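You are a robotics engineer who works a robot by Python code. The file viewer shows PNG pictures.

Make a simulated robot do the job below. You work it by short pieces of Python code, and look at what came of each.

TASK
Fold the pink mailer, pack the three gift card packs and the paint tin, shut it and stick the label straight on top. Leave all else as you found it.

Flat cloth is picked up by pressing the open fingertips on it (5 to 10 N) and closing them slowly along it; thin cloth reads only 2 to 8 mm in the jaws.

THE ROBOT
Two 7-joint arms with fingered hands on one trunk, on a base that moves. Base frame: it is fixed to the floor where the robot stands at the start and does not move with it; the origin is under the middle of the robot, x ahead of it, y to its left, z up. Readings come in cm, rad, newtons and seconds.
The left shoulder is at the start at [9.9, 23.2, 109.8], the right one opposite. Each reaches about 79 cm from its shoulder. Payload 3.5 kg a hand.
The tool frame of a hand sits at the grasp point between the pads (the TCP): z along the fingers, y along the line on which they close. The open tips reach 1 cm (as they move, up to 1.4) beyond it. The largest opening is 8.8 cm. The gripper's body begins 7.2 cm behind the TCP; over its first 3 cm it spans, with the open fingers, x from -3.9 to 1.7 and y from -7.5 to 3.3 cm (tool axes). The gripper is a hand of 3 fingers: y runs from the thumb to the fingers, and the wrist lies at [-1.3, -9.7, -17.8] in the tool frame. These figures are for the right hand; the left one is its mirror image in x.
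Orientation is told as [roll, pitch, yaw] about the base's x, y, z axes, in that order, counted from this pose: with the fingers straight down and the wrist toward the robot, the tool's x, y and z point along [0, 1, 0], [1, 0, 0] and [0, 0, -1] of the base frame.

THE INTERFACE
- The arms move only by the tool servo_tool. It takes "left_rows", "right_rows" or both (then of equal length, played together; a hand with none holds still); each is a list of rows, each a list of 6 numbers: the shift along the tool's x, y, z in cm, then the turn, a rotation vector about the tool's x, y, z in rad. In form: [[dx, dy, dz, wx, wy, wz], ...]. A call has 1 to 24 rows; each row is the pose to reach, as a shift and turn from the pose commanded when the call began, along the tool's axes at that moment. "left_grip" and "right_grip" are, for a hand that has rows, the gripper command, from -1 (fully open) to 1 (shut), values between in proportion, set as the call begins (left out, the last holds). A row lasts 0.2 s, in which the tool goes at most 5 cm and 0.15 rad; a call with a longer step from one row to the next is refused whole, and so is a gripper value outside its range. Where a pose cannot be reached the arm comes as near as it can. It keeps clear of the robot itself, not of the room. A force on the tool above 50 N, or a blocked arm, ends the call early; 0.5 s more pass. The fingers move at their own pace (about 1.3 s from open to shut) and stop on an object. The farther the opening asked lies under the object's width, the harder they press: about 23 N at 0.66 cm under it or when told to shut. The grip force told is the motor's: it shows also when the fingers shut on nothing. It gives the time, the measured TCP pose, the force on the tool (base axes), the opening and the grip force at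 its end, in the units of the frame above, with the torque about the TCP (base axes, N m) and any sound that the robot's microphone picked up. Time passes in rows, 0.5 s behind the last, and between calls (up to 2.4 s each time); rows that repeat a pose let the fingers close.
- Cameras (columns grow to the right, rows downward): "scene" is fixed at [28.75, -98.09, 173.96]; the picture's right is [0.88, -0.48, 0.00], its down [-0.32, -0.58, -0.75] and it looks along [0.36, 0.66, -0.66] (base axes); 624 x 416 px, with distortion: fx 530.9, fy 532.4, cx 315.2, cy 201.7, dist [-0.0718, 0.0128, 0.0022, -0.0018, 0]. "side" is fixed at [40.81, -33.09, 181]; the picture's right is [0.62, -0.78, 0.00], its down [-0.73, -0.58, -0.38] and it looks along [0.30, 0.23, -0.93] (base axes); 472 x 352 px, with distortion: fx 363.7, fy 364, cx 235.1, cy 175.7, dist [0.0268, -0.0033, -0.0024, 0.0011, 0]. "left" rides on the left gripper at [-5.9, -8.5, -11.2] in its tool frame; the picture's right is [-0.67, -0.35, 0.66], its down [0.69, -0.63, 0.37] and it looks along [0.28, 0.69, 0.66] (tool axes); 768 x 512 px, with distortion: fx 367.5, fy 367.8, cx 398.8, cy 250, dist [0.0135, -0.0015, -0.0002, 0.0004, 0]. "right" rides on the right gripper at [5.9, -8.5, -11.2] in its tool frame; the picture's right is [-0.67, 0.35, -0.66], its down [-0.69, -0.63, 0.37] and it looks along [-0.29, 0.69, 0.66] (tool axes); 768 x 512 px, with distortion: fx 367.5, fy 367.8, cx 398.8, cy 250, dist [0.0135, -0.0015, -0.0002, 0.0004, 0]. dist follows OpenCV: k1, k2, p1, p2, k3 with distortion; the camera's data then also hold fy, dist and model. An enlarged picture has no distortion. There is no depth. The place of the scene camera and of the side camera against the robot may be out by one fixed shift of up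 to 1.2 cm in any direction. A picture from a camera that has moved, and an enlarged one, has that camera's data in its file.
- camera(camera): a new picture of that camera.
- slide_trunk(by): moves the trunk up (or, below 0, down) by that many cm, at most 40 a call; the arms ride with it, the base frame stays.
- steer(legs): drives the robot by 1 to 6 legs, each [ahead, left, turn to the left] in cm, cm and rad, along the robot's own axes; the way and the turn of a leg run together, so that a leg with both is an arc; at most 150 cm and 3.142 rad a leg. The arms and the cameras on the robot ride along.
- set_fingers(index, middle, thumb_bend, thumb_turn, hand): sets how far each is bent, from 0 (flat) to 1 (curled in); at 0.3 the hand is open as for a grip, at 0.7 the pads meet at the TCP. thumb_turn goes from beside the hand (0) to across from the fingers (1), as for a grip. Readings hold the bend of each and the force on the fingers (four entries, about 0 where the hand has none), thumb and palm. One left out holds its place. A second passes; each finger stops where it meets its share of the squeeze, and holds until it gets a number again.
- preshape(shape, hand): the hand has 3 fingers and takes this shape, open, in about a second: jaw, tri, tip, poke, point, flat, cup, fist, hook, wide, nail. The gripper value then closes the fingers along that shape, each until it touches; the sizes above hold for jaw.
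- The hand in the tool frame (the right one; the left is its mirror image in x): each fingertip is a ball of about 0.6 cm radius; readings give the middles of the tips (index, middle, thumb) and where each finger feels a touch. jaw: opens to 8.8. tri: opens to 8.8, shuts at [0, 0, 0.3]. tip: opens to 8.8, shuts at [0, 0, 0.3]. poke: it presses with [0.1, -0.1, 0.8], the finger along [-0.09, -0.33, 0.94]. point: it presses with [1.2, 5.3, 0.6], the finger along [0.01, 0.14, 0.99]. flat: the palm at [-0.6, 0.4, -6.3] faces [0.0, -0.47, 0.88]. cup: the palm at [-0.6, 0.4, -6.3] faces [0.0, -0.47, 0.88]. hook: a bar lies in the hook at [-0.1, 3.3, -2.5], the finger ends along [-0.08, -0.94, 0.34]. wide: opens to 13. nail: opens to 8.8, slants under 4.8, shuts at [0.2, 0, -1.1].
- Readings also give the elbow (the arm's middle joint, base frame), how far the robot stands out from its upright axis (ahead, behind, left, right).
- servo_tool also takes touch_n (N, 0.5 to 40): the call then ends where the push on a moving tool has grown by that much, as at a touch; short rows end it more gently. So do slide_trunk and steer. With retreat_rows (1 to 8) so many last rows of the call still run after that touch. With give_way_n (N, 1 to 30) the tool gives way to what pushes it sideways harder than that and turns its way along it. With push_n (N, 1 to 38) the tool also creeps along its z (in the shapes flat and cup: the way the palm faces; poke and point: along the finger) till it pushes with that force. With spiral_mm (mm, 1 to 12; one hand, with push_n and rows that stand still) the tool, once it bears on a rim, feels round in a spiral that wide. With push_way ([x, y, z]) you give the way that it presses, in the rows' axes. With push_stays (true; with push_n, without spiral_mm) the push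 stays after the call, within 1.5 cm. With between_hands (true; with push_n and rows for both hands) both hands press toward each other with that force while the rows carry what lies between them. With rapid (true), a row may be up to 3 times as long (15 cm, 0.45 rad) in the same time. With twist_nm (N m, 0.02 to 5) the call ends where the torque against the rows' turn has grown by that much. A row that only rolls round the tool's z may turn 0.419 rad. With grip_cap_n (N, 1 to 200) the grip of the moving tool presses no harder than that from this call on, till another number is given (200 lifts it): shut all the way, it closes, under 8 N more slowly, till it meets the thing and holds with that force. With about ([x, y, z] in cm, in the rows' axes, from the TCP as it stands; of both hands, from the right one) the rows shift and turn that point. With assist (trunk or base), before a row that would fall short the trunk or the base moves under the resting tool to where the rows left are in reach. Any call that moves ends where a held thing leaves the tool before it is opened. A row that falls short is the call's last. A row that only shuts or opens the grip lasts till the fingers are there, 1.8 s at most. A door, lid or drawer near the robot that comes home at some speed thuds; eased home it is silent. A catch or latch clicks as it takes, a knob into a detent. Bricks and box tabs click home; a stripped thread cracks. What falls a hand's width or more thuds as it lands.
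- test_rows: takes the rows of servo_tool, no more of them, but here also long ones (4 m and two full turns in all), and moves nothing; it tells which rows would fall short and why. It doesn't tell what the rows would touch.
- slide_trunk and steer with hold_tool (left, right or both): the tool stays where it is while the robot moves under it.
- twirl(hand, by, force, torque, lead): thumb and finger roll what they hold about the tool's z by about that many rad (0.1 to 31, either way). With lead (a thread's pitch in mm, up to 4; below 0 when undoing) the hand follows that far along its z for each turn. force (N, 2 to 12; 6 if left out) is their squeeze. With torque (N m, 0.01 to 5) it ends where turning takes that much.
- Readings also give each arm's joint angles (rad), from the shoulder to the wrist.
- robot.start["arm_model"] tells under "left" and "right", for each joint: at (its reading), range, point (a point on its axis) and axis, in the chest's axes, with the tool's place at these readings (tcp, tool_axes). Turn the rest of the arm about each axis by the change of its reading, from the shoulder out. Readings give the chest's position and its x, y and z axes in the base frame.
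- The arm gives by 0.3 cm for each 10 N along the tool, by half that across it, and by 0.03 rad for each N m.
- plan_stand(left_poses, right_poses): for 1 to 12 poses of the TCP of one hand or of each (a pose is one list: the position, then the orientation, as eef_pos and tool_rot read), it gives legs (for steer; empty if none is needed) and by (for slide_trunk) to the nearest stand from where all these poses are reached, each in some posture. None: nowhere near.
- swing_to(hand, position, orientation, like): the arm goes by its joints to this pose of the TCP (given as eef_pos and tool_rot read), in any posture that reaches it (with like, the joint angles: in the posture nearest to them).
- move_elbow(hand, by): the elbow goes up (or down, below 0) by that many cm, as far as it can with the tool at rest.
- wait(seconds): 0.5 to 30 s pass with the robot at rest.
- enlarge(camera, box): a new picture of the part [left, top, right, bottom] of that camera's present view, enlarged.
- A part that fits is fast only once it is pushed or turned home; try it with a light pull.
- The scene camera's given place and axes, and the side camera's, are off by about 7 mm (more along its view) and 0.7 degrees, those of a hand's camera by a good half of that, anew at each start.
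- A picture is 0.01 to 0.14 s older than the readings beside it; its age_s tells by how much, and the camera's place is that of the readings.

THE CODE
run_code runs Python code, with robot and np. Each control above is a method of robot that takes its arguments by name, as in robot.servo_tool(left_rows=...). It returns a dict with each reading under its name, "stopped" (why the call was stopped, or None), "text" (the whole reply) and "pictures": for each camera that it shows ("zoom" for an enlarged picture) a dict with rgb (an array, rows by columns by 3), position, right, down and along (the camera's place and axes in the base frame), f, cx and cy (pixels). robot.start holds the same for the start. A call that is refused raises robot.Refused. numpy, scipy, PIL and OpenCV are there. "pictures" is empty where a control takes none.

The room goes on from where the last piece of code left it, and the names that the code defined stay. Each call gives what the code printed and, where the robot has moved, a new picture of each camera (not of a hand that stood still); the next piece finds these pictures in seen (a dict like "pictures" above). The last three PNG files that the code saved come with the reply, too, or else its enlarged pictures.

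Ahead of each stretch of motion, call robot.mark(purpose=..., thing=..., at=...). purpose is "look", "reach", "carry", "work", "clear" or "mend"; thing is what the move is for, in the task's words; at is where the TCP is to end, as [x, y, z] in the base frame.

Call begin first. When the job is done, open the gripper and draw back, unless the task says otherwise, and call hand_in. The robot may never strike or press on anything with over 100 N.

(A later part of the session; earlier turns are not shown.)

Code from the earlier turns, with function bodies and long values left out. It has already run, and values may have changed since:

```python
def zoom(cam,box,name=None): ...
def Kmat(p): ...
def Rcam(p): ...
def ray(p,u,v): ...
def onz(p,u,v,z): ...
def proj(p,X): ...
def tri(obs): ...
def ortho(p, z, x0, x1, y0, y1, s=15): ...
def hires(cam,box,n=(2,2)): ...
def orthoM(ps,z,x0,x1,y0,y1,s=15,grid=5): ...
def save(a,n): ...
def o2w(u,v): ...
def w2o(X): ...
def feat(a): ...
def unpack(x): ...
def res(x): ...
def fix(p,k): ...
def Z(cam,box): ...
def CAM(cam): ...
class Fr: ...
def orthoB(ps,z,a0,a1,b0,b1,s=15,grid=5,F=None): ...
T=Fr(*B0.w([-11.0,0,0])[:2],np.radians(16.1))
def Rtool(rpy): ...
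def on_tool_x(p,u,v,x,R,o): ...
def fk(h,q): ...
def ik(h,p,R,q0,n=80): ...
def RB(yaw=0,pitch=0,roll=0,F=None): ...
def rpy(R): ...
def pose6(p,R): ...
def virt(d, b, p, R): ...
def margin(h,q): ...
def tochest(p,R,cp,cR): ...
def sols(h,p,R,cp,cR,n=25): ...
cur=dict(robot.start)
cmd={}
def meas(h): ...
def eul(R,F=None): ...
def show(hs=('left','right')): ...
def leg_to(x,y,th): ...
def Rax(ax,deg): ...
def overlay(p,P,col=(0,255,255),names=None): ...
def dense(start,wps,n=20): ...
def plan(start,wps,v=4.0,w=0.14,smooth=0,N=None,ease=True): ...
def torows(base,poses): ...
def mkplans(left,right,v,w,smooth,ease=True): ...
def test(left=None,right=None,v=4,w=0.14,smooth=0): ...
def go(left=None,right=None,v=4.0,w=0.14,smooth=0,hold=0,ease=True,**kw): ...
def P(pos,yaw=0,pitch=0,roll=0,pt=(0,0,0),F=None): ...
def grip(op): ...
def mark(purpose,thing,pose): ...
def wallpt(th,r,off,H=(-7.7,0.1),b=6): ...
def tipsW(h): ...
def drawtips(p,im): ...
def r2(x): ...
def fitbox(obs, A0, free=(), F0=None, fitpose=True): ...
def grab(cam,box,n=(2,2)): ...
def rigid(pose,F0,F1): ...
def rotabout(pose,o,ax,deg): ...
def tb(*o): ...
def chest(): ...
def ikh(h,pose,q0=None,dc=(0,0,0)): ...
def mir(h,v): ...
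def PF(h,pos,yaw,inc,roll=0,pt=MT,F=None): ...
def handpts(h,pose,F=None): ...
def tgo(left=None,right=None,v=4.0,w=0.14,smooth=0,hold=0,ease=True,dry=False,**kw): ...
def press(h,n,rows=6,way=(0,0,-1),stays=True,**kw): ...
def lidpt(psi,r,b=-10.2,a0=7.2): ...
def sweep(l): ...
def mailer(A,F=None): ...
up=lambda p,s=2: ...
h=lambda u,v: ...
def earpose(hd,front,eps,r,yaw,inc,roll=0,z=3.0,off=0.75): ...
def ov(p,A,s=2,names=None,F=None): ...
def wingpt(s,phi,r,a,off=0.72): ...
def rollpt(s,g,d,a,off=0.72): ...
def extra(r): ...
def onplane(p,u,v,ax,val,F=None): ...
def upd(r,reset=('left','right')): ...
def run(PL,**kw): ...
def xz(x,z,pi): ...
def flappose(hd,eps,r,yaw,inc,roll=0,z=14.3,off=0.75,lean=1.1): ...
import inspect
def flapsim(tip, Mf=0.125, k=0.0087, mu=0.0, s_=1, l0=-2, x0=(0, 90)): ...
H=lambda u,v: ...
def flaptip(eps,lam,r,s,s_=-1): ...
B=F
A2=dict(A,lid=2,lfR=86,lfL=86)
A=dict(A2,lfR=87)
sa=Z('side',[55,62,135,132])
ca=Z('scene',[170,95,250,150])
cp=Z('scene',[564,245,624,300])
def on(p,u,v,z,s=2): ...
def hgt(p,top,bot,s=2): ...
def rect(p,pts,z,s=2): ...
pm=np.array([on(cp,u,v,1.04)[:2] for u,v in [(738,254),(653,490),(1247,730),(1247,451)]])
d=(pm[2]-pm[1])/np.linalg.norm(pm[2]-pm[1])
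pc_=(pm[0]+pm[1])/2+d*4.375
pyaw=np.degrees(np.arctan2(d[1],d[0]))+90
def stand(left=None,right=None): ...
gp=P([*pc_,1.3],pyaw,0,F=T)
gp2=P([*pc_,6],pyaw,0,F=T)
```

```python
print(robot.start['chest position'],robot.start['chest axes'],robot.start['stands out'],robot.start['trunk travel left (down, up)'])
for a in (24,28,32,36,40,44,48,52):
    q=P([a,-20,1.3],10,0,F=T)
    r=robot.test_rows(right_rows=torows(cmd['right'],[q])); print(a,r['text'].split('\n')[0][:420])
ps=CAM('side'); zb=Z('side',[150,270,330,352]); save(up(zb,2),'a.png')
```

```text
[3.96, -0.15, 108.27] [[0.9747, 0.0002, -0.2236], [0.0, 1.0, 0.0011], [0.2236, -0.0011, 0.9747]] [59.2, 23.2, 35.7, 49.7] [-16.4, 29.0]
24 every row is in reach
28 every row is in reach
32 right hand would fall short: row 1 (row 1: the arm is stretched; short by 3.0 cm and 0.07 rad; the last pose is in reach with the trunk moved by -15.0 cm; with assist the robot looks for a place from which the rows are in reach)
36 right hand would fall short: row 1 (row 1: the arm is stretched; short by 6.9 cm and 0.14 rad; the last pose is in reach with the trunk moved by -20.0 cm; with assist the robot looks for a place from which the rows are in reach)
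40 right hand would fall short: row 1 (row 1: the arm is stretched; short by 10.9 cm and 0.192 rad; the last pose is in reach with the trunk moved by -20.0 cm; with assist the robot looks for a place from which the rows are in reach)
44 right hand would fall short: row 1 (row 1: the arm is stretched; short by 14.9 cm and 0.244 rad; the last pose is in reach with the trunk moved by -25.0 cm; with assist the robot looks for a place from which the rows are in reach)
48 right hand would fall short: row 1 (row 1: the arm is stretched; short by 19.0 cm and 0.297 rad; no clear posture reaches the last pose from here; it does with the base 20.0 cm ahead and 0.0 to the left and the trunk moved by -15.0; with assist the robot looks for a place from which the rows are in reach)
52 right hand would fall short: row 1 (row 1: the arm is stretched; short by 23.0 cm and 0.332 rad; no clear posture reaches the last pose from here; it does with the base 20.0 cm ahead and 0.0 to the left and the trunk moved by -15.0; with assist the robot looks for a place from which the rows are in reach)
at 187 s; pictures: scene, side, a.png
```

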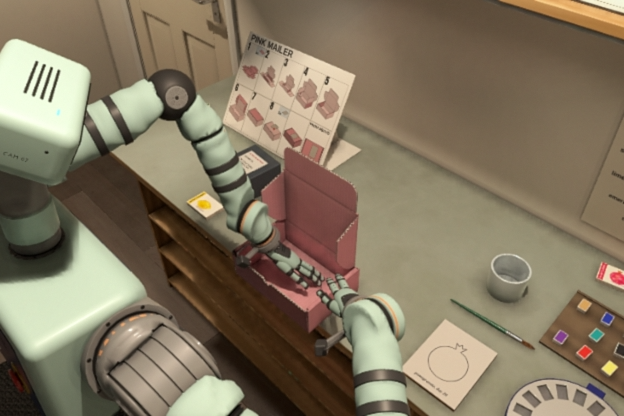

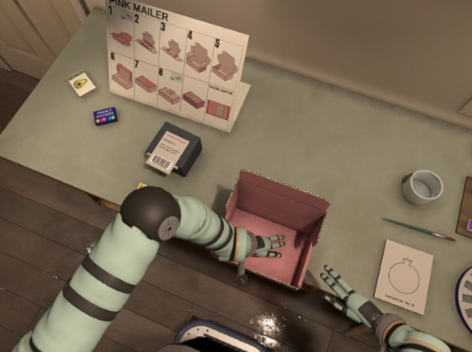

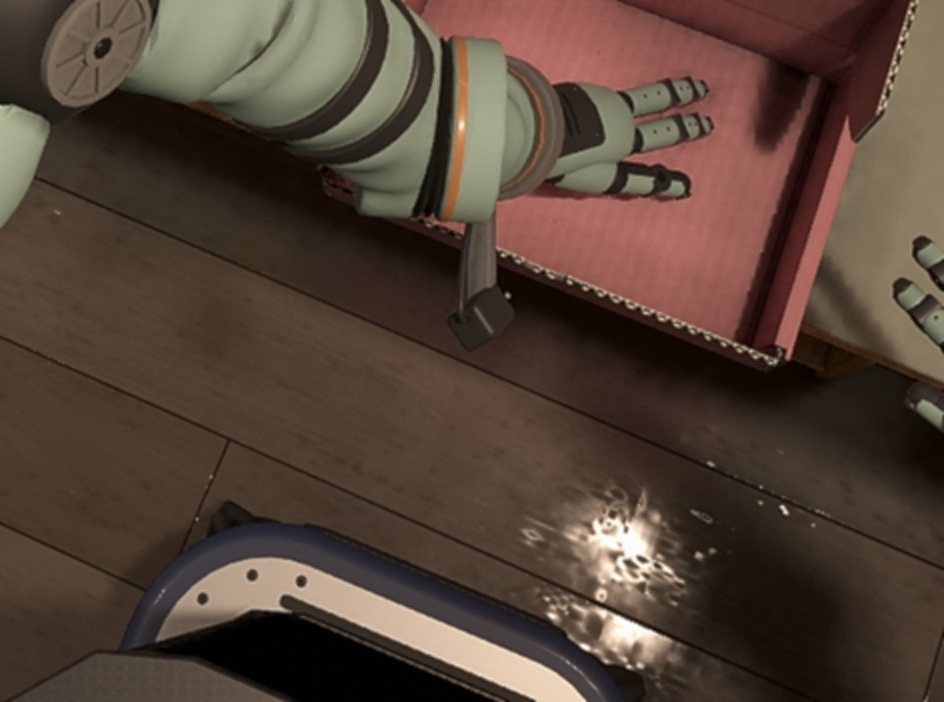

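```python
x0,y0,t0=cur['robot x, y, heading']; RF=Fr(x0,y0,t0)
for z in (0,10,15,20,25,30):
    print(z,[RF.l(onz(zb,u/2,v/2,z))[:2].round(1).tolist() for u,v in [(122,645),(160,570),(215,532),(300,525),(540,615),(600,660),(625,700),(222,502),(645,682)]])
print('shelf/stool')
print(T.l(onz(zb,825/2,378/2,0)).round(1))
zs=Z('side',[300,270,472,352]); save(up(zs,2),'a.png')
zc=Z('scene',[120,160,340,330]); save(up(zc,2),'b.png')
pl=CAM('left'); pr=CAM('right'); save(np.vstack([pl['rgb'],pr['rgb']]),'c.png')
```

```text
0 [[8.1, 23.1], [14.7, 22.5], [19.2, 19.3], [22.5, 12.5], [23.4, -9.6], [21.9, -15.7], [19.8, -18.7], [21.7, 19.7], [21.7, -19.8]]
10 [[9.1, 21.8], [15.3, 21.2], [19.6, 18.2], [22.7, 11.8], [23.5, -9.1], [22.2, -14.8], [20.1, -17.7], [22.0, 18.6], [22.0, -18.7]]
15 [[9.6, 21.1], [15.6, 20.6], [19.8, 17.6], [22.8, 11.5], [23.6, -8.9], [22.3, -14.4], [20.3, -17.2], [22.1, 18.0], [22.1, -18.2]]
20 [[10.1, 20.5], [15.9, 20.0], [20.0, 17.1], [22.9, 11.1], [23.7, -8.6], [22.4, -14.0], [20.5, -16.7], [22.2, 17.5], [22.2, -17.7]]
25 [[10.5, 19.8], [16.3, 19.3], [20.2, 16.6], [23.0, 10.7], [23.7, -8.4], [22.5, -13.5], [20.7, -16.2], [22.3, 16.9], [22.3, -17.1]]
30 [[11.0, 19.2], [16.6, 18.7], [20.4, 16.0], [23.1, 10.4], [23.8, -8.1], [22.6, -13.1], [20.8, -15.6], [22.4, 16.4], [22.4, -16.6]]
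shelf/stool
[  9.2 -26.1 -80. ]
at 187 s; pictures: a.png, b.png, c.png
```

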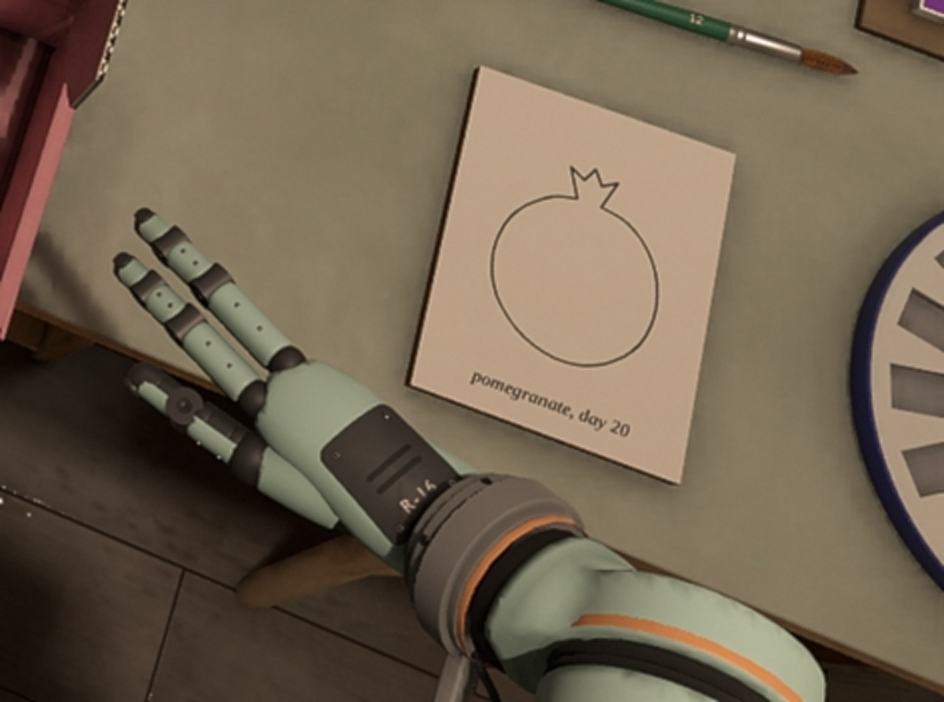

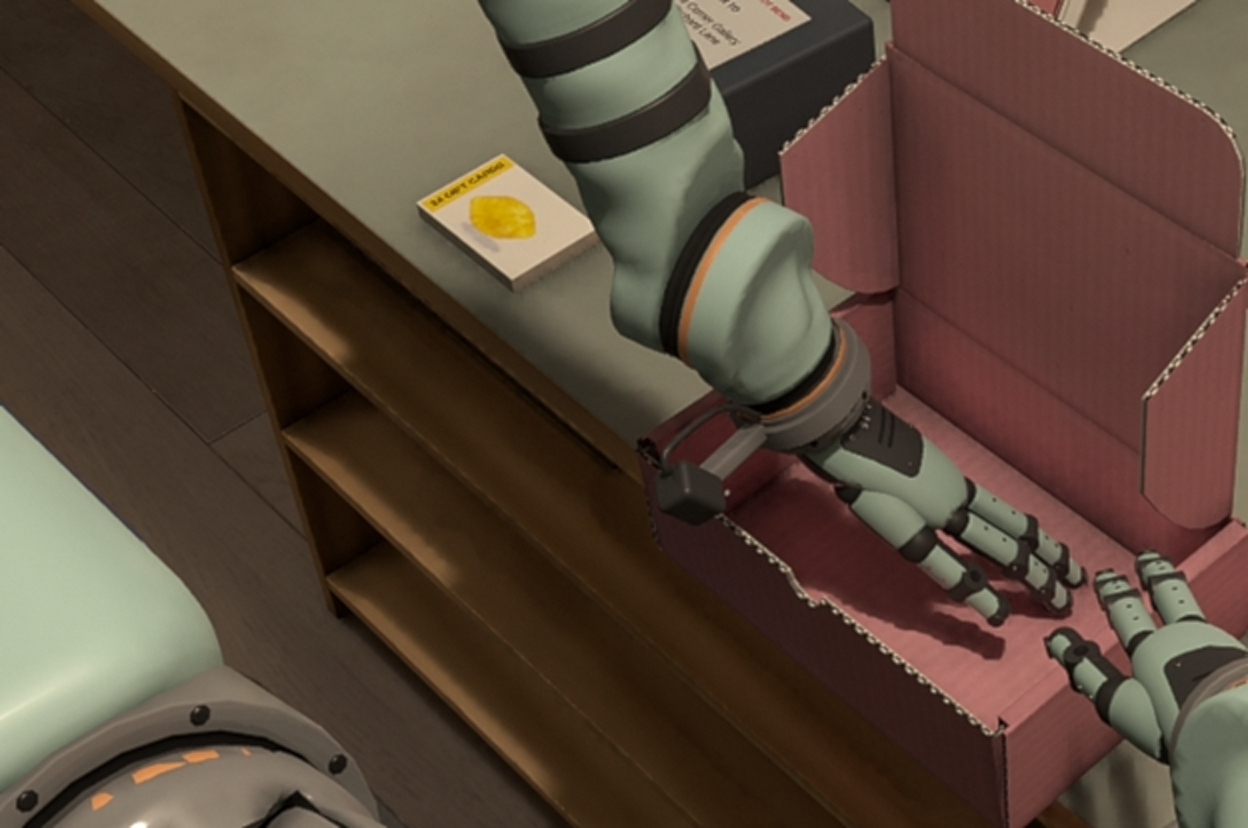

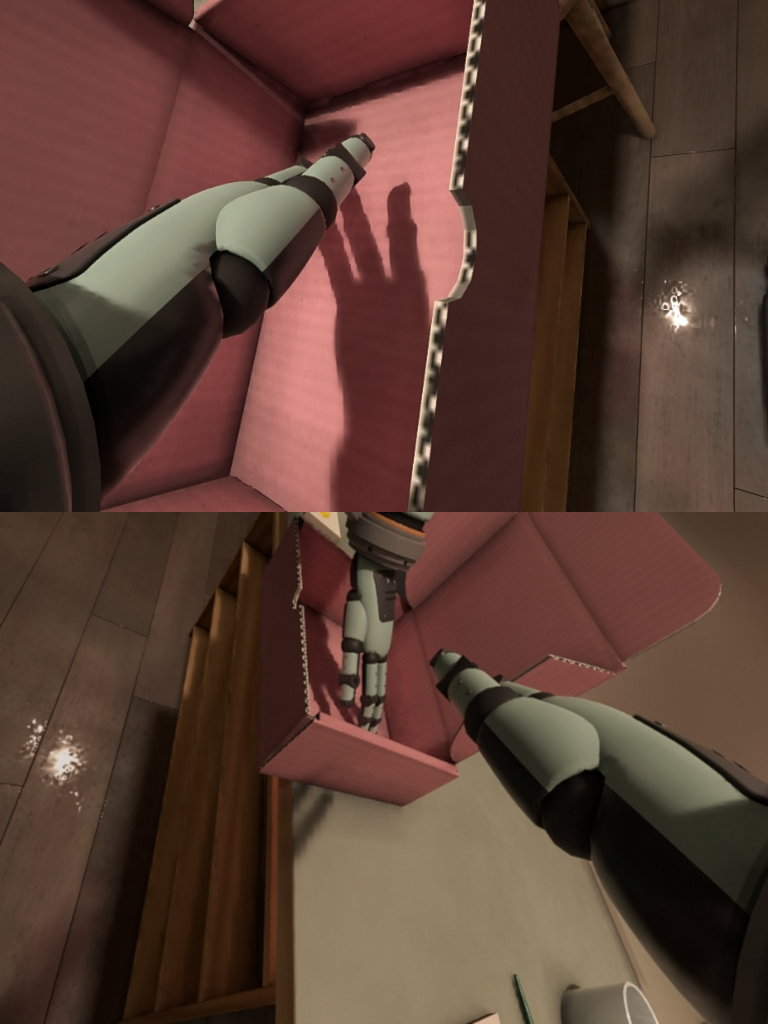

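```python
cmd['left']=meas('left'); p0,R0=cmd['left']
tg=(p0+T.R@np.array([5.6,0.3,0]),R0)
print(tgo(left=[tg],v=1.0,dry=True))
mark('carry','pink mailer (fully onto the bench)',tg)
ok=tgo(left=[tg],v=1.0,push_n=7,push_way=[float(x) for x in R0.T@np.array([0,0,-1.])])
show()
z1=Z('scene',[245,120,425,330]); z2=Z('side',[205,135,385,285])
pp=B.o+T.R@np.array([5.5,0.3,0]); F=Fr(pp[0],pp[1],B.th); print(F.o,B.o)
save(ov(z1,A,2,names=['lid','t','lfL','lfR','f'],F=F),'a.png'); save(ov(z2,A,2,names=['lid','t','lfL','lfR','f'],F=F),'b.png')
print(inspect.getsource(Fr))
```

```text
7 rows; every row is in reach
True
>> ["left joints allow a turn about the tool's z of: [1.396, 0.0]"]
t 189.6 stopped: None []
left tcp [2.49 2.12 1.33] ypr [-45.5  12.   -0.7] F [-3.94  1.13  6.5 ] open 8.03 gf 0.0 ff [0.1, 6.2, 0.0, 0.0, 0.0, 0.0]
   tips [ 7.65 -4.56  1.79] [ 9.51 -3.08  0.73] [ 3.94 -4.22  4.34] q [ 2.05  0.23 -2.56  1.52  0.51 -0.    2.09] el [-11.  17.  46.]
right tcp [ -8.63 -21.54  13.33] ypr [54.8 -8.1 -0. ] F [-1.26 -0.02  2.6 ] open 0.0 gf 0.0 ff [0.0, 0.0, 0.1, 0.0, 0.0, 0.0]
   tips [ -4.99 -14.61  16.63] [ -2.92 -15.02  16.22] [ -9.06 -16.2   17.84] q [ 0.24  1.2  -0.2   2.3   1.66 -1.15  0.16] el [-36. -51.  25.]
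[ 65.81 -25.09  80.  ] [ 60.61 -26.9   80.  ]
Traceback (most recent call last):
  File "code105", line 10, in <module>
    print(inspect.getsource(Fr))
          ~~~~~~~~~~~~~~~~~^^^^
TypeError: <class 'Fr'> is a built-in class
at 190 s; pictures: scene, left, side, a.png, b.png
```

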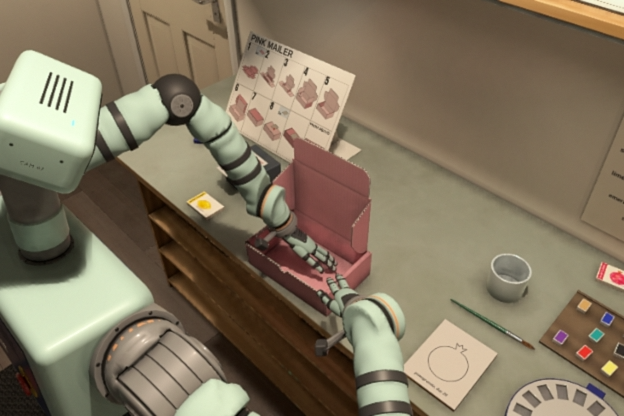

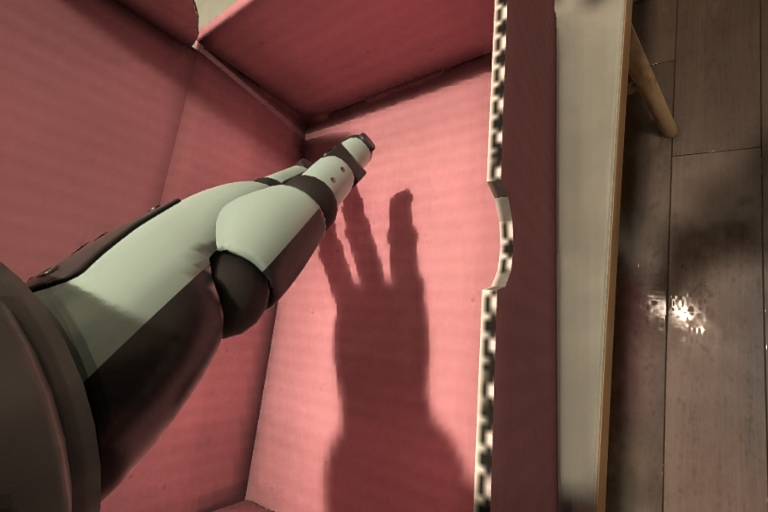

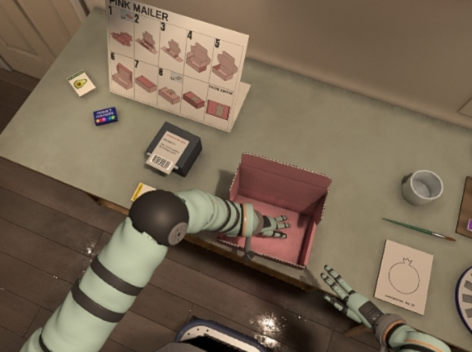

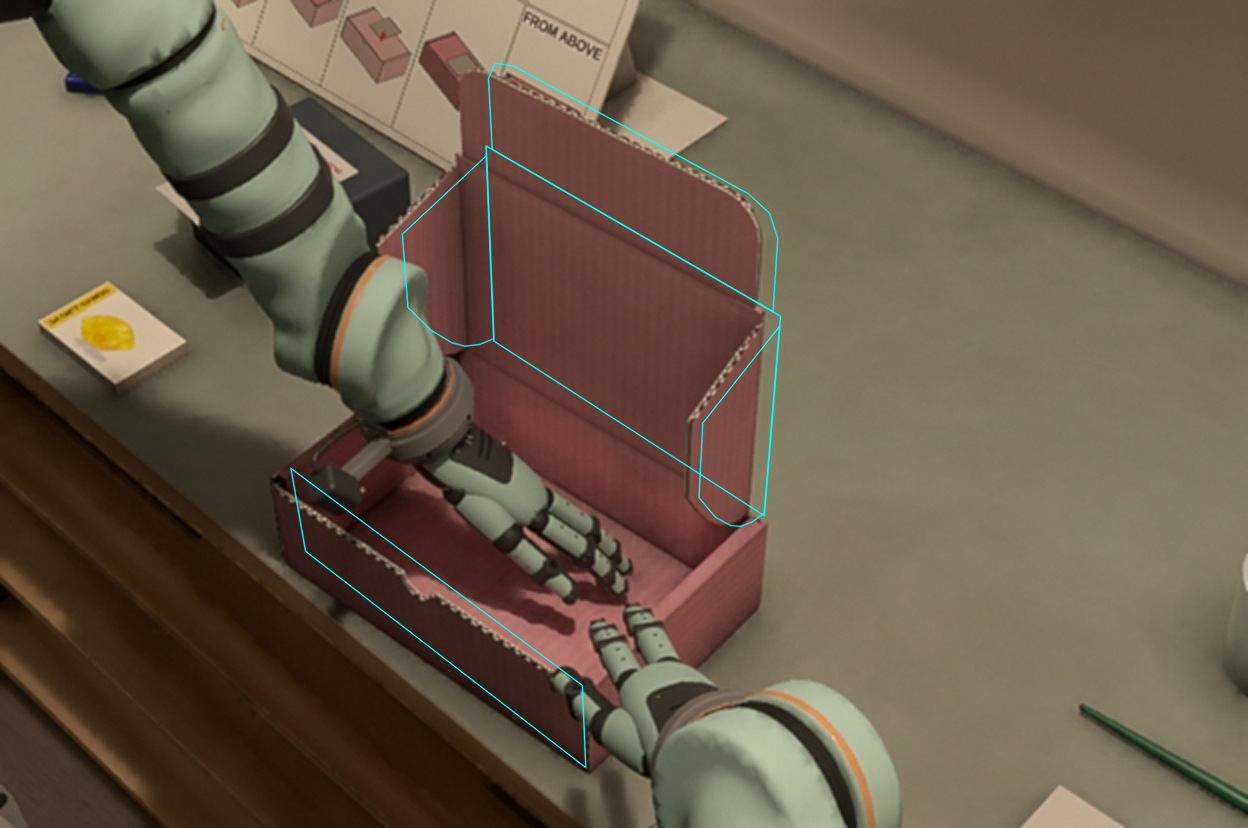

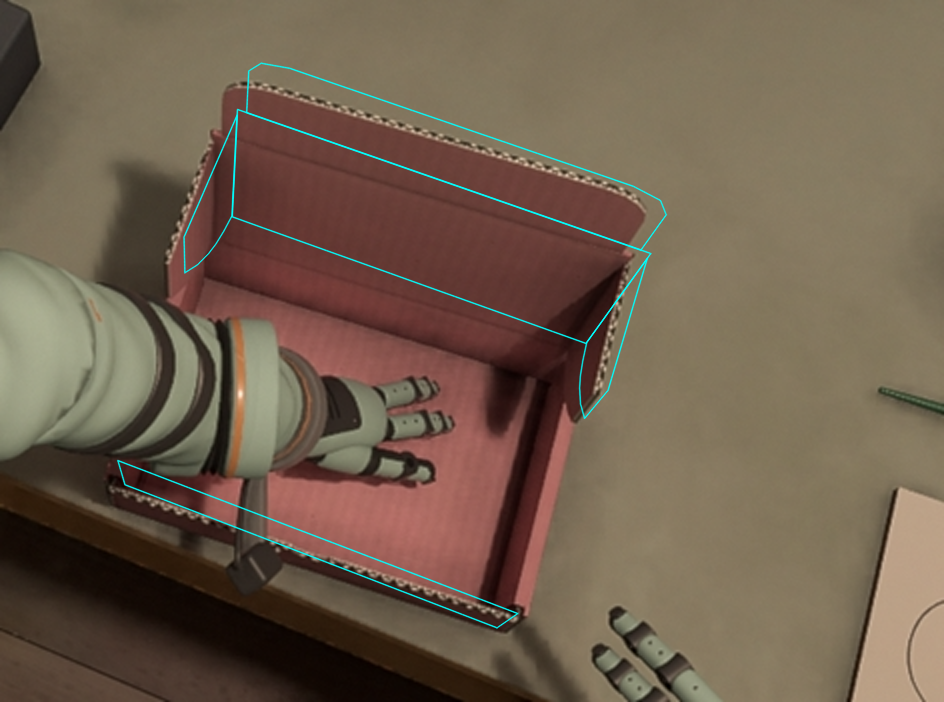

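```python
obs=[(z1,H(275,482),'f',2),(z1,H(590,771),'f',0),(z1,H(765,313),'lid',3),(z1,H(458,154),'lid',2),(z1,H(691,420),'lfR',6),(z1,H(380,246),'lfL',6),(z1,H(600,122),'t',(4,5)),(z1,H(762,606),'sR',1),
     (z2,H(109,490),'f',2),(z2,H(514,618),'f',3),(z2,H(633,256),'lid',3),(z2,H(214,131),'lid',2),(z2,H(168,262),'lfL',6),(z2,H(598,396),'lfR',6),(z2,H(350,108),'t',(4,5)),(z2,H(550,169),'t',(4,5))]
F,A=fitbox(obs,A,free=('lid','lfL','lfR','t'),F0=F); B=F
cl=Z('scene',[178,186,232,222]); save(up(cl,2),'a.png')
print(cur['chest position'],cur['chest axes'],cur['trunk travel left (down, up)'])
```

```text
pose in T [9.31 0.98] 4.4 {'lid': 2.6, 'lfL': 86.8, 'lfR': 87.9, 't': -1.8} rms 0.091
[16.49, -40.31, 116.66] [[0.9478, 0.296, -0.1188], [-0.2979, 0.9546, 0.0014], [0.1138, 0.0341, 0.9929]] [-24.8, 20.6]
at 190 s; pictures: a.png
```

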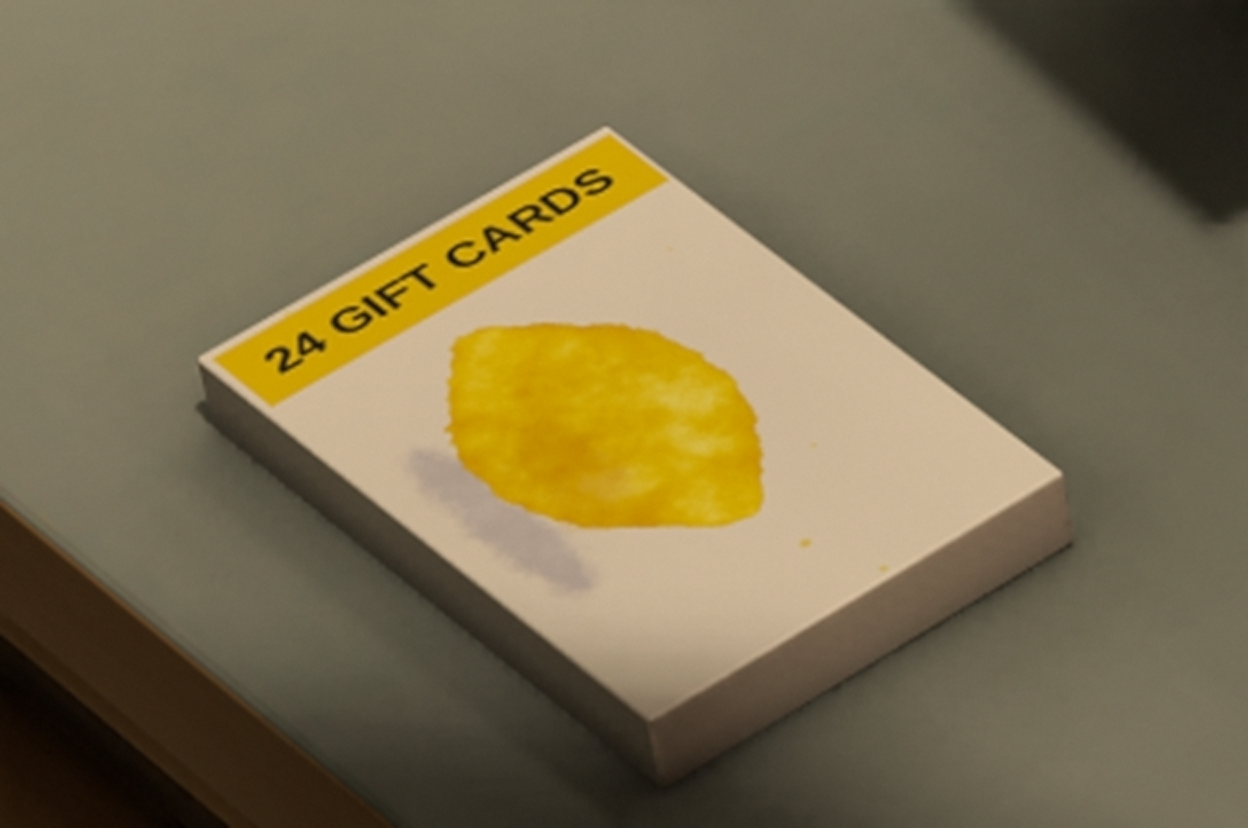

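```python
print(hgt(cl,(650,720),(662,783)),hgt(cl,(1061,473),(1071,542)))
lm=rect(cl,[(199,359),(606,126),(1061,473),(650,720)],1.3)
def ikpath(h,poses,q0=None,dc=(0,0,0),start=None):
    q=np.array(cur[h+'_joint angles']) if q0 is None else np.array(q0)
    pl=plan(start or cmd[h],poses,2.0,0.07,0,ease=False); out=[]
    for p in pl:
        q,e=ikh(h,p,q,dc); out.append((q.copy(),e))
    return out
cmd['left']=meas('left')
up1=PF('left',[3.5,-2,8],-42,52); up2=P([-1,14,12],-20,3,F=T); 
g0=P([5.2,36.3,5],0,0,F=T); g1=P([5.6,36.3,1.3],0,0,F=T)
pl0=P([0.5,-4.5,11],0,0); pl1=P([1.5,-4.5,1.6],0,0)
o=ikpath('left',[up1,up2,g0,g1])
for q,e in o[::3]+o[-1:]: print(q.round(2),round(e,3))
o=ikpath('left',[P([3,30,11],0,0,F=T),P([-3,10,11],0,0),pl0,pl1],q0=o[-1][0],start=g1)
for q,e in o[::4]+o[-1:]: print(q.round(2),round(e,3))
print(tgo(left=[up1,up2,g0,g1],dry=True))
print(tgo(left=[up1,up2,g0,g1,P([3,30,11],0,0,F=T),P([-3,10,11],0,0),pl0,pl1],dry=True))
```

```text
(np.float64(0.9600000000000004), np.float64(0.01516246778265343)) (np.float64(1.0600000000000005), np.float64(0.021340467415124416))
[[2.33, 40.11], [8.09, 40.13], [8.09, 31.39], [2.35, 31.39]]
 c [ 5.22 35.75] len [np.float64(5.76), np.float64(8.74), np.float64(5.74), np.float64(8.72)] ang [np.float64(0.2), np.float64(-90.0), np.float64(180.0), np.float64(90.1)]
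[ 2.1   0.27 -2.55  1.58  1.31 -0.03  1.33] 0.002
[ 2.2   0.44 -2.45  1.78  1.3  -0.21  1.45] 0.001
[ 2.1   0.77 -2.27  2.07  0.98 -0.61  1.84] 0.0
[ 2.07  1.   -2.26  2.3   0.84 -0.84  2.08] 0.0
[ 2.    1.13 -2.32  2.26  0.74 -0.8   2.04] 0.0
[ 1.94  1.24 -2.36  2.19  0.65 -0.72  2.01] 0.0
[ 1.87  1.32 -2.38  2.08  0.57 -0.63  1.98] 0.0
[ 1.79  1.36 -2.38  1.94  0.5  -0.53  1.98] 0.0
[ 1.63  1.31 -2.28  1.86  0.39 -0.53  2.06] 0.0
[ 1.69  1.32 -2.31  1.92  0.45 -0.57  2.05] 0.0
[ 1.96  1.36 -2.4   2.14  0.69 -0.72  1.99] 0.0
[ 2.    1.18 -2.32  2.19  0.85 -0.91  2.18] 0.0
[ 2.01  0.92 -2.21  2.13  1.03 -1.05  2.36] 0.0
[ 2.02  0.67 -2.12  1.97  1.22 -1.11  2.42] 0.0
[ 2.02  0.45 -2.05  1.72  1.39 -1.11  2.33] 0.0
[ 1.94  0.28 -2.04  1.48  1.42 -1.09  2.26] 0.0
[ 1.8   0.19 -2.08  1.34  1.32 -1.04  2.27] 0.0
13 rows; left hand would fall short: row 1, 2, 3, 4, 5, 6, 7, 8, 9, 10, 11 (row 1: joint 3, 7 at its end (1 is at the shoulder); short by 1.1 cm and 0.035 rad; another posture of the arm reaches the last pose; with assist the robot looks for a place from which the rows are in reach)
False
27 rows; left hand would fall short: row 1, 2, 3, 4, 5, 6, 7, 8, 9, 10 (row 1: joint 3, 7 at its end (1 is at the shoulder); short by 1.1 cm and 0.035 rad; another posture of the arm reaches the last pose; with assist the robot looks for a place from which the rows are in reach)
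False
at 190 s; pictures: scene, side
```

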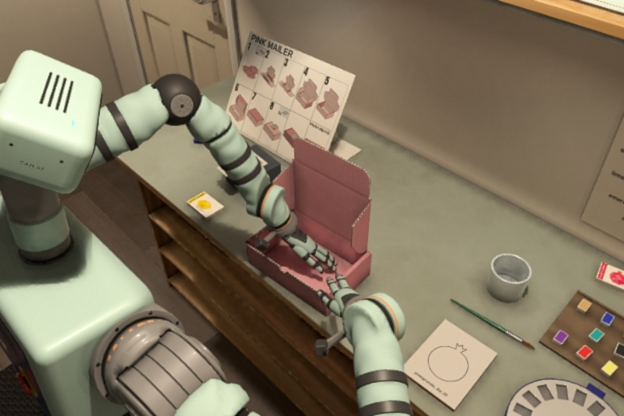

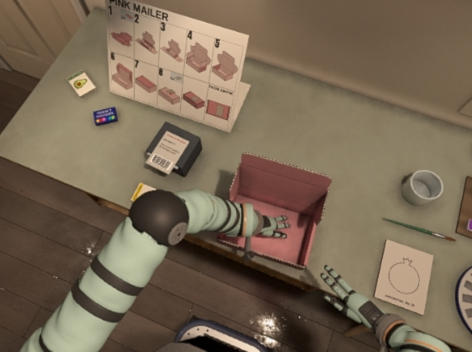

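```python
show(['left'])
lm=rect(cl,[(199,359),(606,126),(1061,473),(650,720)],1.04)
for pos,yaw,inc in [([2,-2,4],-44,44),([1,-1,5],-44,42),([2.5,-2.5,4],-42,42),([3,-3,3],-45,42),([2,-1,4],-40,44)]:
    up1=PF('left',pos,yaw,inc); up2=PF('left',[-1,4,11],-35,38); up3=P([-3,22,11],-12,0,F=T)
    print(pos,yaw,inc,handpts('left',up1)); tgo(left=[up1,up2,up3,g0,g1],v=3,dry=True)
```

```text
t 189.6 stopped: None []
left tcp [-2.07  1.87  1.33] ypr [-48.7  12.   -0.7] F [-3.87  1.35  6.5 ] open 8.03 gf 0.0 ff [0.1, 6.2, 0.0, 0.0, 0.0, 0.0]
   tips [ 2.71 -5.09  1.79] [ 4.65 -3.71  0.73] [-0.97 -4.54  4.34] q [ 2.05  0.23 -2.56  1.52  0.51 -0.    2.09] el [-15.  17.  46.]
[[2.47, 40.39], [8.25, 40.41], [8.25, 31.64], [2.49, 31.64]]
 c [ 5.36 36.02] len [np.float64(5.77), np.float64(8.77), np.float64(5.76), np.float64(8.74)] ang [np.float64(0.2), np.float64(-90.0), np.float64(180.0), np.float64(90.1)]
[2, -2, 4] -44 44 i[ 0.2 -2.8  4.6] m[ 2.1 -1.4  3.6] th[-3.8 -2.4  6.7] mcp[-3.   1.6  9.5] fl[-6.9  7.2 14.8] wr[-10.2  10.4  21.4] cam[-15.    5.   15.6]
17 rows; left hand would fall short: row 1, 2, 3 (row 1: joint 3, 7 at its end (1 is at the shoulder); short by 1.7 cm and 0.07 rad; another posture of the arm reaches the last pose; with assist the robot looks for a place from which the rows are in reach)
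[1, -1, 5] -44 42 i[-0.8 -1.8  5.6] m[ 1.1 -0.4  4.6] th[-4.9 -1.3  7.6] mcp[-4.1  2.8 10.3] fl[-8.1  8.4 15.3] wr[-11.6  11.8  21.8] cam[-16.3   6.3  16. ]
17 rows; left hand would fall short: row 1, 2 (row 1: joint 3, 7 at its end (1 is at the shoulder); short by 1.7 cm and 0.07 rad; another posture of the arm reaches the last pose; with assist the robot looks for a place from which the rows are in reach)
[2.5, -2.5, 4] -42 42 i[ 0.7 -3.4  4.6] m[ 2.6 -1.9  3.6] th[-3.3 -3.   6.6] mcp[-2.8  1.1  9.3] fl[-7.   6.6 14.3] wr[-10.6   9.9  20.8] cam[-15.    4.2  15. ]
18 rows; left hand would fall short: row 1, 2, 3, 4 (row 1: joint 3, 7 at its end (1 is at the shoulder); short by 1.2 cm and 0.087 rad; another posture of the arm reaches the last pose; with assist the robot looks for a place from which the rows are in reach)
[3, -3, 3] -45 42 i[ 1.1 -3.8  3.6] m[ 3.1 -2.4  2.6] th[-2.9 -3.2  5.6] mcp[-2.1  0.9  8.3] fl[-6.   6.6 13.3] wr[-9.4 10.  19.8] cam[-14.2   4.6  14. ]
18 rows; left hand would fall short: row 1, 2, 3, 4 (row 1: joint 3, 7 at its end (1 is at the shoulder); short by 0.9 cm and 0.087 rad; another posture of the arm reaches the last pose; with assist the robot looks for a place from which the rows are in reach)
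[2, -1, 4] -40 44 i[ 0.2 -2.   4.6] m[ 2.1 -0.4  3.6] th[-3.8 -1.8  6.7] mcp[-3.2  2.3  9.5] fl[-7.5  7.5 14.8] wr[-11.   10.5  21.4] cam[-15.4   4.8  15.6]
17 rows; left hand would fall short: row 1, 2, 3, 4 (row 1: joint 3, 7 at its end (1 is at the shoulder); short by 1.7 cm and 0.087 rad; another posture of the arm reaches the last pose; with assist the robot looks for a place from which the rows are in reach)
at 190 s; pictures: scene, side
```

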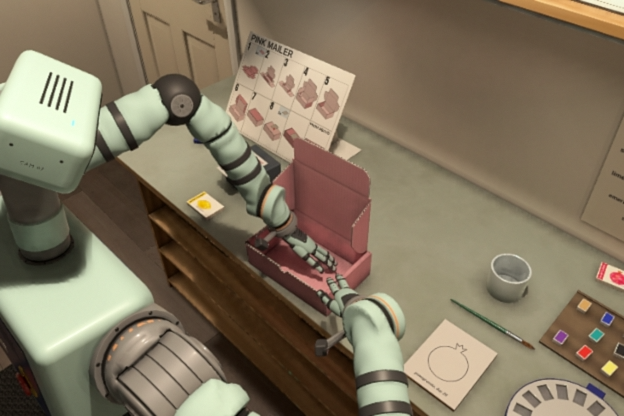

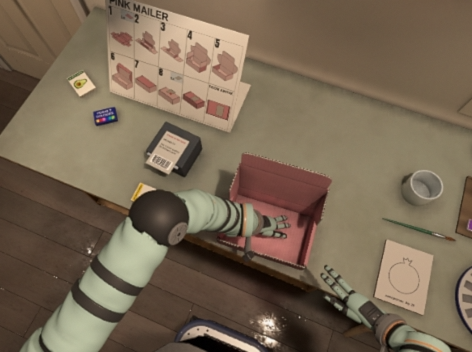

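```python
for pos,yaw,inc in [([2,-0.5,4.5],-52,48),([1,0,5],-52,46),([2,0,5],-55,46),([1,-1,5],-50,46),([0.5,1,6],-50,44),([2.5,-2,5],-55,50),([2.5,-2,5],-49,56),([3.5,-3,6],-52,52)]:
    up1=PF('left',pos,yaw,inc); up2=PF('left',[-1.5,5.5,11],-45,42); up3=P([-3,24,11],-15,0,F=T)
    print(pos,yaw,inc); tgo(left=[up1,up2,up3,g0,g1],v=3,dry=True)
```

```text
[2, -0.5, 4.5] -52 48
17 rows; left hand would fall short: row 2 (row 2: joint 3, 7 at its end (1 is at the shoulder); short by 2.1 cm and 0.035 rad; another posture of the arm reaches the last pose; with assist the robot looks for a place from which the rows are in reach)
[1, 0, 5] -52 46
17 rows; left hand would fall short: row 2 (row 2: joint 3, 7 at its end (1 is at the shoulder); short by 3.0 cm and 0.052 rad; another posture of the arm reaches the last pose; with assist the robot looks for a place from which the rows are in reach)
[2, 0, 5] -55 46
17 rows; every row is in reach
[1, -1, 5] -50 46
17 rows; left hand would fall short: row 1 (row 1: joint 3, 7 at its end (1 is at the shoulder); short by 0.9 cm and 0.017 rad; another posture of the arm reaches the last pose; with assist the robot looks for a place from which the rows are in reach)
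[0.5, 1, 6] -50 44
17 rows; left hand would fall short: row 2 (row 2: joint 3, 7 at its end (1 is at the shoulder); short by 3.1 cm and 0.052 rad; another posture of the arm reaches the last pose; with assist the robot looks for a place from which the rows are in reach)
[2.5, -2, 5] -55 50
17 rows; every row is in reach
[2.5, -2, 5] -49 56
17 rows; left hand would fall short: row 3, 4, 5, 6, 7, 8, 9, 10, 11, 12, 13, 14, 15, 16, 17 (row 3: joint 3, 7 at its end (1 is at the shoulder); short by 2.9 cm and 0.052 rad; another posture of the arm reaches the last pose; with assist the robot looks for a place from which the rows are in reach)
[3.5, -3, 6] -52 52
17 rows; left hand would fall short: row 3, 4 (row 3: joint 3, 7 at its end (1 is at the shoulder); short by 1.0 cm and 0.017 rad; another posture of the arm reaches the last pose; with assist the robot looks for a place from which the rows are in reach)
at 190 s; pictures: scene, side
```

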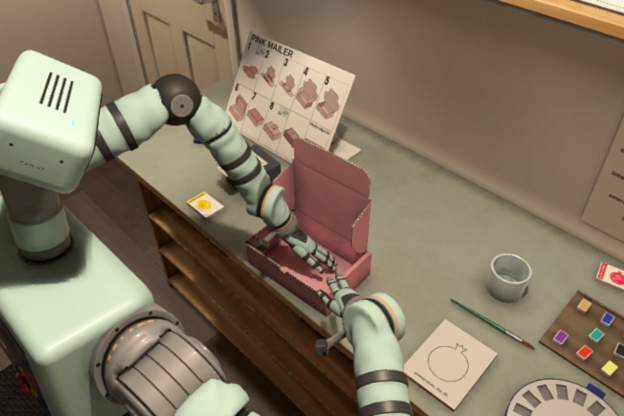

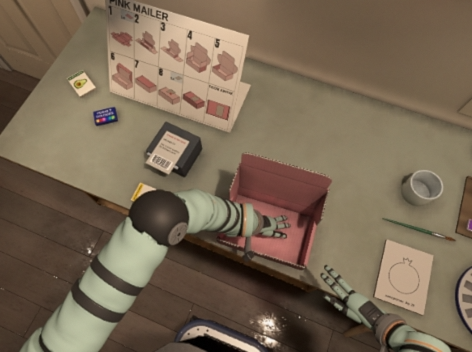

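```python
cmd['right']=meas('right')
up1=PF('left',[2.3,-0.7,5],-56,48); up2=PF('left',[-1.5,5.5,11],-47,42); up3=P([-2,27,11],-14,0,F=T)
rrest=P([-14,-42,14],45,0,F=T)
mark('reach','lemon gift card pack',up3)
ok=tgo(left=[up1,up2,up3],right=[rrest],v=3.5,smooth=2)
if ok:
    r=robot.preshape(shape='jaw',hand='left'); upd(r,reset=())
show()
print(cur['left_fingertips'])
z2=Z('side',[120,135,340,285]); save(ov(z2,A,2,names=['lid','t','lfL','lfR','f']),'b.png')
```

```text
>> ["left joints allow a turn about the tool's z of: [0.349, -0.873]", "right joints allow a turn about the tool's z of: [0.873, -3.84]"]
t 193.5 stopped: None []
left tcp [-9.48 26.47 11.65] ypr [-18.    1.6   1.8] F [-0.33  0.55 -0.3 ] open 8.1 gf 0.0 ff [0.1, 0.0, 0.0, 0.1, 0.1, 0.0]
   tips [-4.75 24.3  11.4 ] [-4.38 25.65 11.2 ] [-13.94  26.98  11.39] q [ 2.14  1.37 -2.54  2.37  0.61 -0.74  1.95] el [-26.  47.  51.]
right tcp [-26.45 -40.94  13.98] ypr [40.4  0.1  0.3] F [ 0.08 -0.35 -0.3 ] open 0.0 gf 0.0 ff [0.0, 0.1, 0.1, 0.0, 0.0, 0.0]
   tips [-20.89 -34.9   16.15] [-19.04 -35.85  15.61] [-25.07 -35.29  17.87] q [-0.69  1.15  0.72  2.19  2.13 -1.32 -0.33] el [-62. -48.  31.]
[[-0.61, 5.17, 0.09], [0.79, 5.11, 0.33], [-0.9, -4.4, 0.36]]
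at 194 s; pictures: scene, right, left, side, b.png
```

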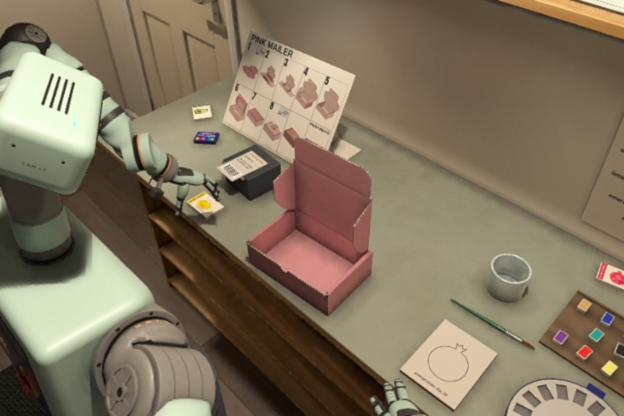

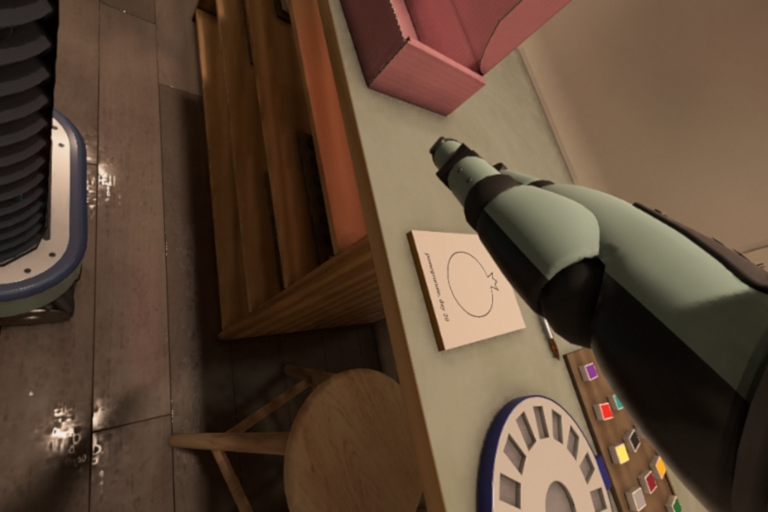

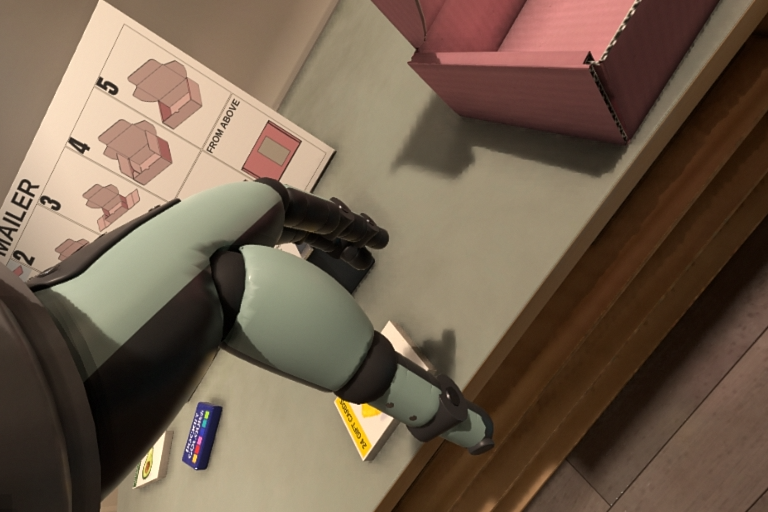

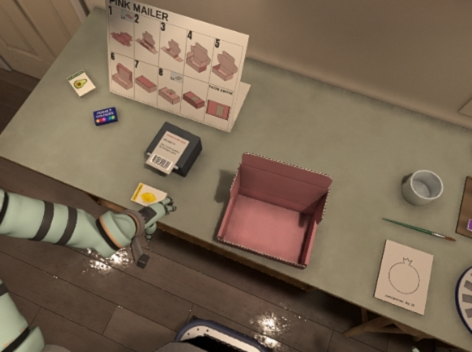

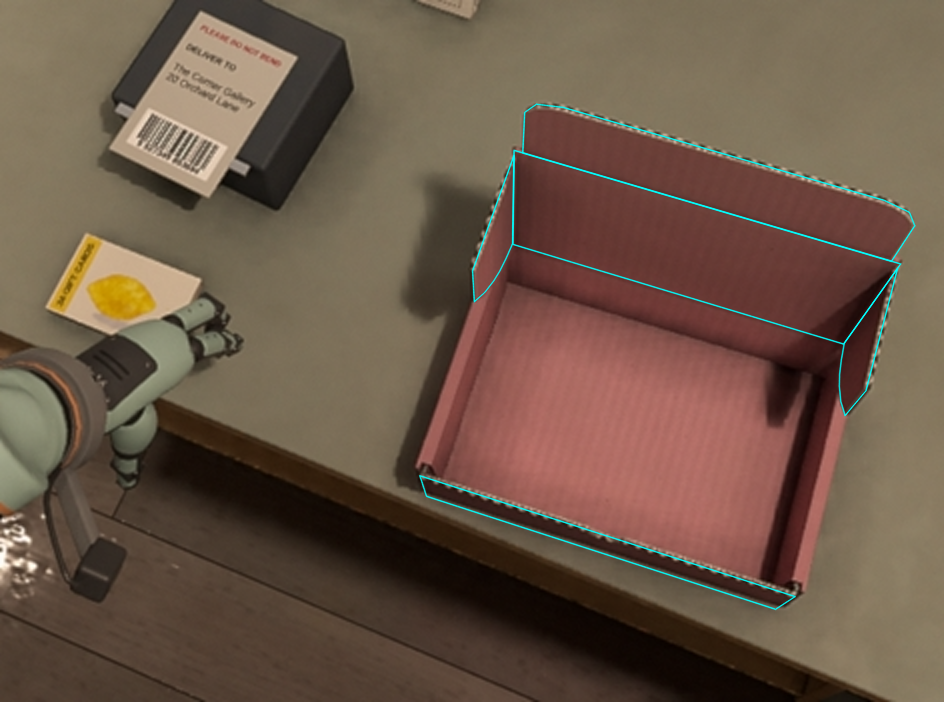

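```python
pl=CAM('left')
print([T.l(onz(pl,u,v,81.04)).round(2) for u,v in [(390,321),(364,460)]], T.l(onz(z2,86/2,235/2,81.04)).round(2),T.l(onz(z2,46/2,308/2,81.04)).round(2))
cmd['left']=meas('left')
g0=P([4.6,35.6,5.0],0,0,F=T); g1=P([5.36,36.0,1.9],0,0,F=T)
mark('reach','lemon gift card pack',g1)
ok=tgo(left=[g0,g1],v=3.0,smooth=1.5,lg=grip(7.4))
show(['left']); print(cur['left_fingertips']); p,R=meas('left'); print(T.l(p+np.array(cur['left_fingertips'])@R.T).round(2))
pl=CAM('left'); save(up(pl,2),'a.png')
```

```text
[array([ 8.34, 31.61,  1.04]), array([ 2.66, 40.37,  1.04])] [ 8.15 40.37  1.04] [ 2.48 40.38  1.04]
Traceback (most recent call last):
  File "code39", line 2, in tgo
    PL,n=mkplans(left,right,v,w,smooth,ease); idx=np.unique(np.round(np.linspace(0,n-1,min(n,24))).astype(int))
         ~~~~~~~^^^^^^^^^^^^^^^^^^^^^^^^^^^^
  File "code18", line 63, in mkplans
    n=max(len(plan(cmd[h],x,v,w,smooth,ease=ease)) for h,x in W.items())
  File "code18", line 63, in <genexpr>
    n=max(len(plan(cmd[h],x,v,w,smooth,ease=ease)) for h,x in W.items())
              ~~~~^^^^^^^^^^^^^^^^^^^^^^^^^^^^^^^
  File "code18", line 49, in plan
    for _ in range(smooth):
             ~~~~~^^^^^^^^
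TypeError: 'float' object cannot be interpreted as an integer
at 194 s; pictures: none, as the robot has not moved
```

```python
ok=tgo(left=[g0,g1],v=3.0,smooth=1,lg=grip(7.4))
show(['left']); print(cur['left_fingertips']); p,R=meas('left'); print(T.l(p+np.array(cur['left_fingertips'])@R.T).round(2))
pl=CAM('left'); save(up(pl,2),'a.png')
```

```text
>> ["left joints allow a turn about the tool's z of: [5.76, -1.222]"]
t 196.2 stopped: None []
left tcp [-1.17 35.1   1.93] ypr [-4.5  0.2 -0.1] F [-0.54 -0.01  0.1 ] open 7.25 gf 0.0 ff [0.0, 0.0, 0.0, 0.1, 0.1, 0.1]
   tips [ 3.12 34.24  1.63] [ 3.24 35.67  1.66] [-5.5  35.47  1.86] q [ 1.5   1.36 -2.1   1.88  0.52 -0.58  1.89] el [-25.  50.  41.]
[[-0.52, 4.34, 0.29], [0.92, 4.35, 0.26], [0.03, -4.35, 0.08]]
[[ 9.77 35.36  1.63]
 [ 9.78 36.8   1.66]
 [ 1.08 35.92  1.86]]
at 196 s; pictures: scene, left, side, a.png
```

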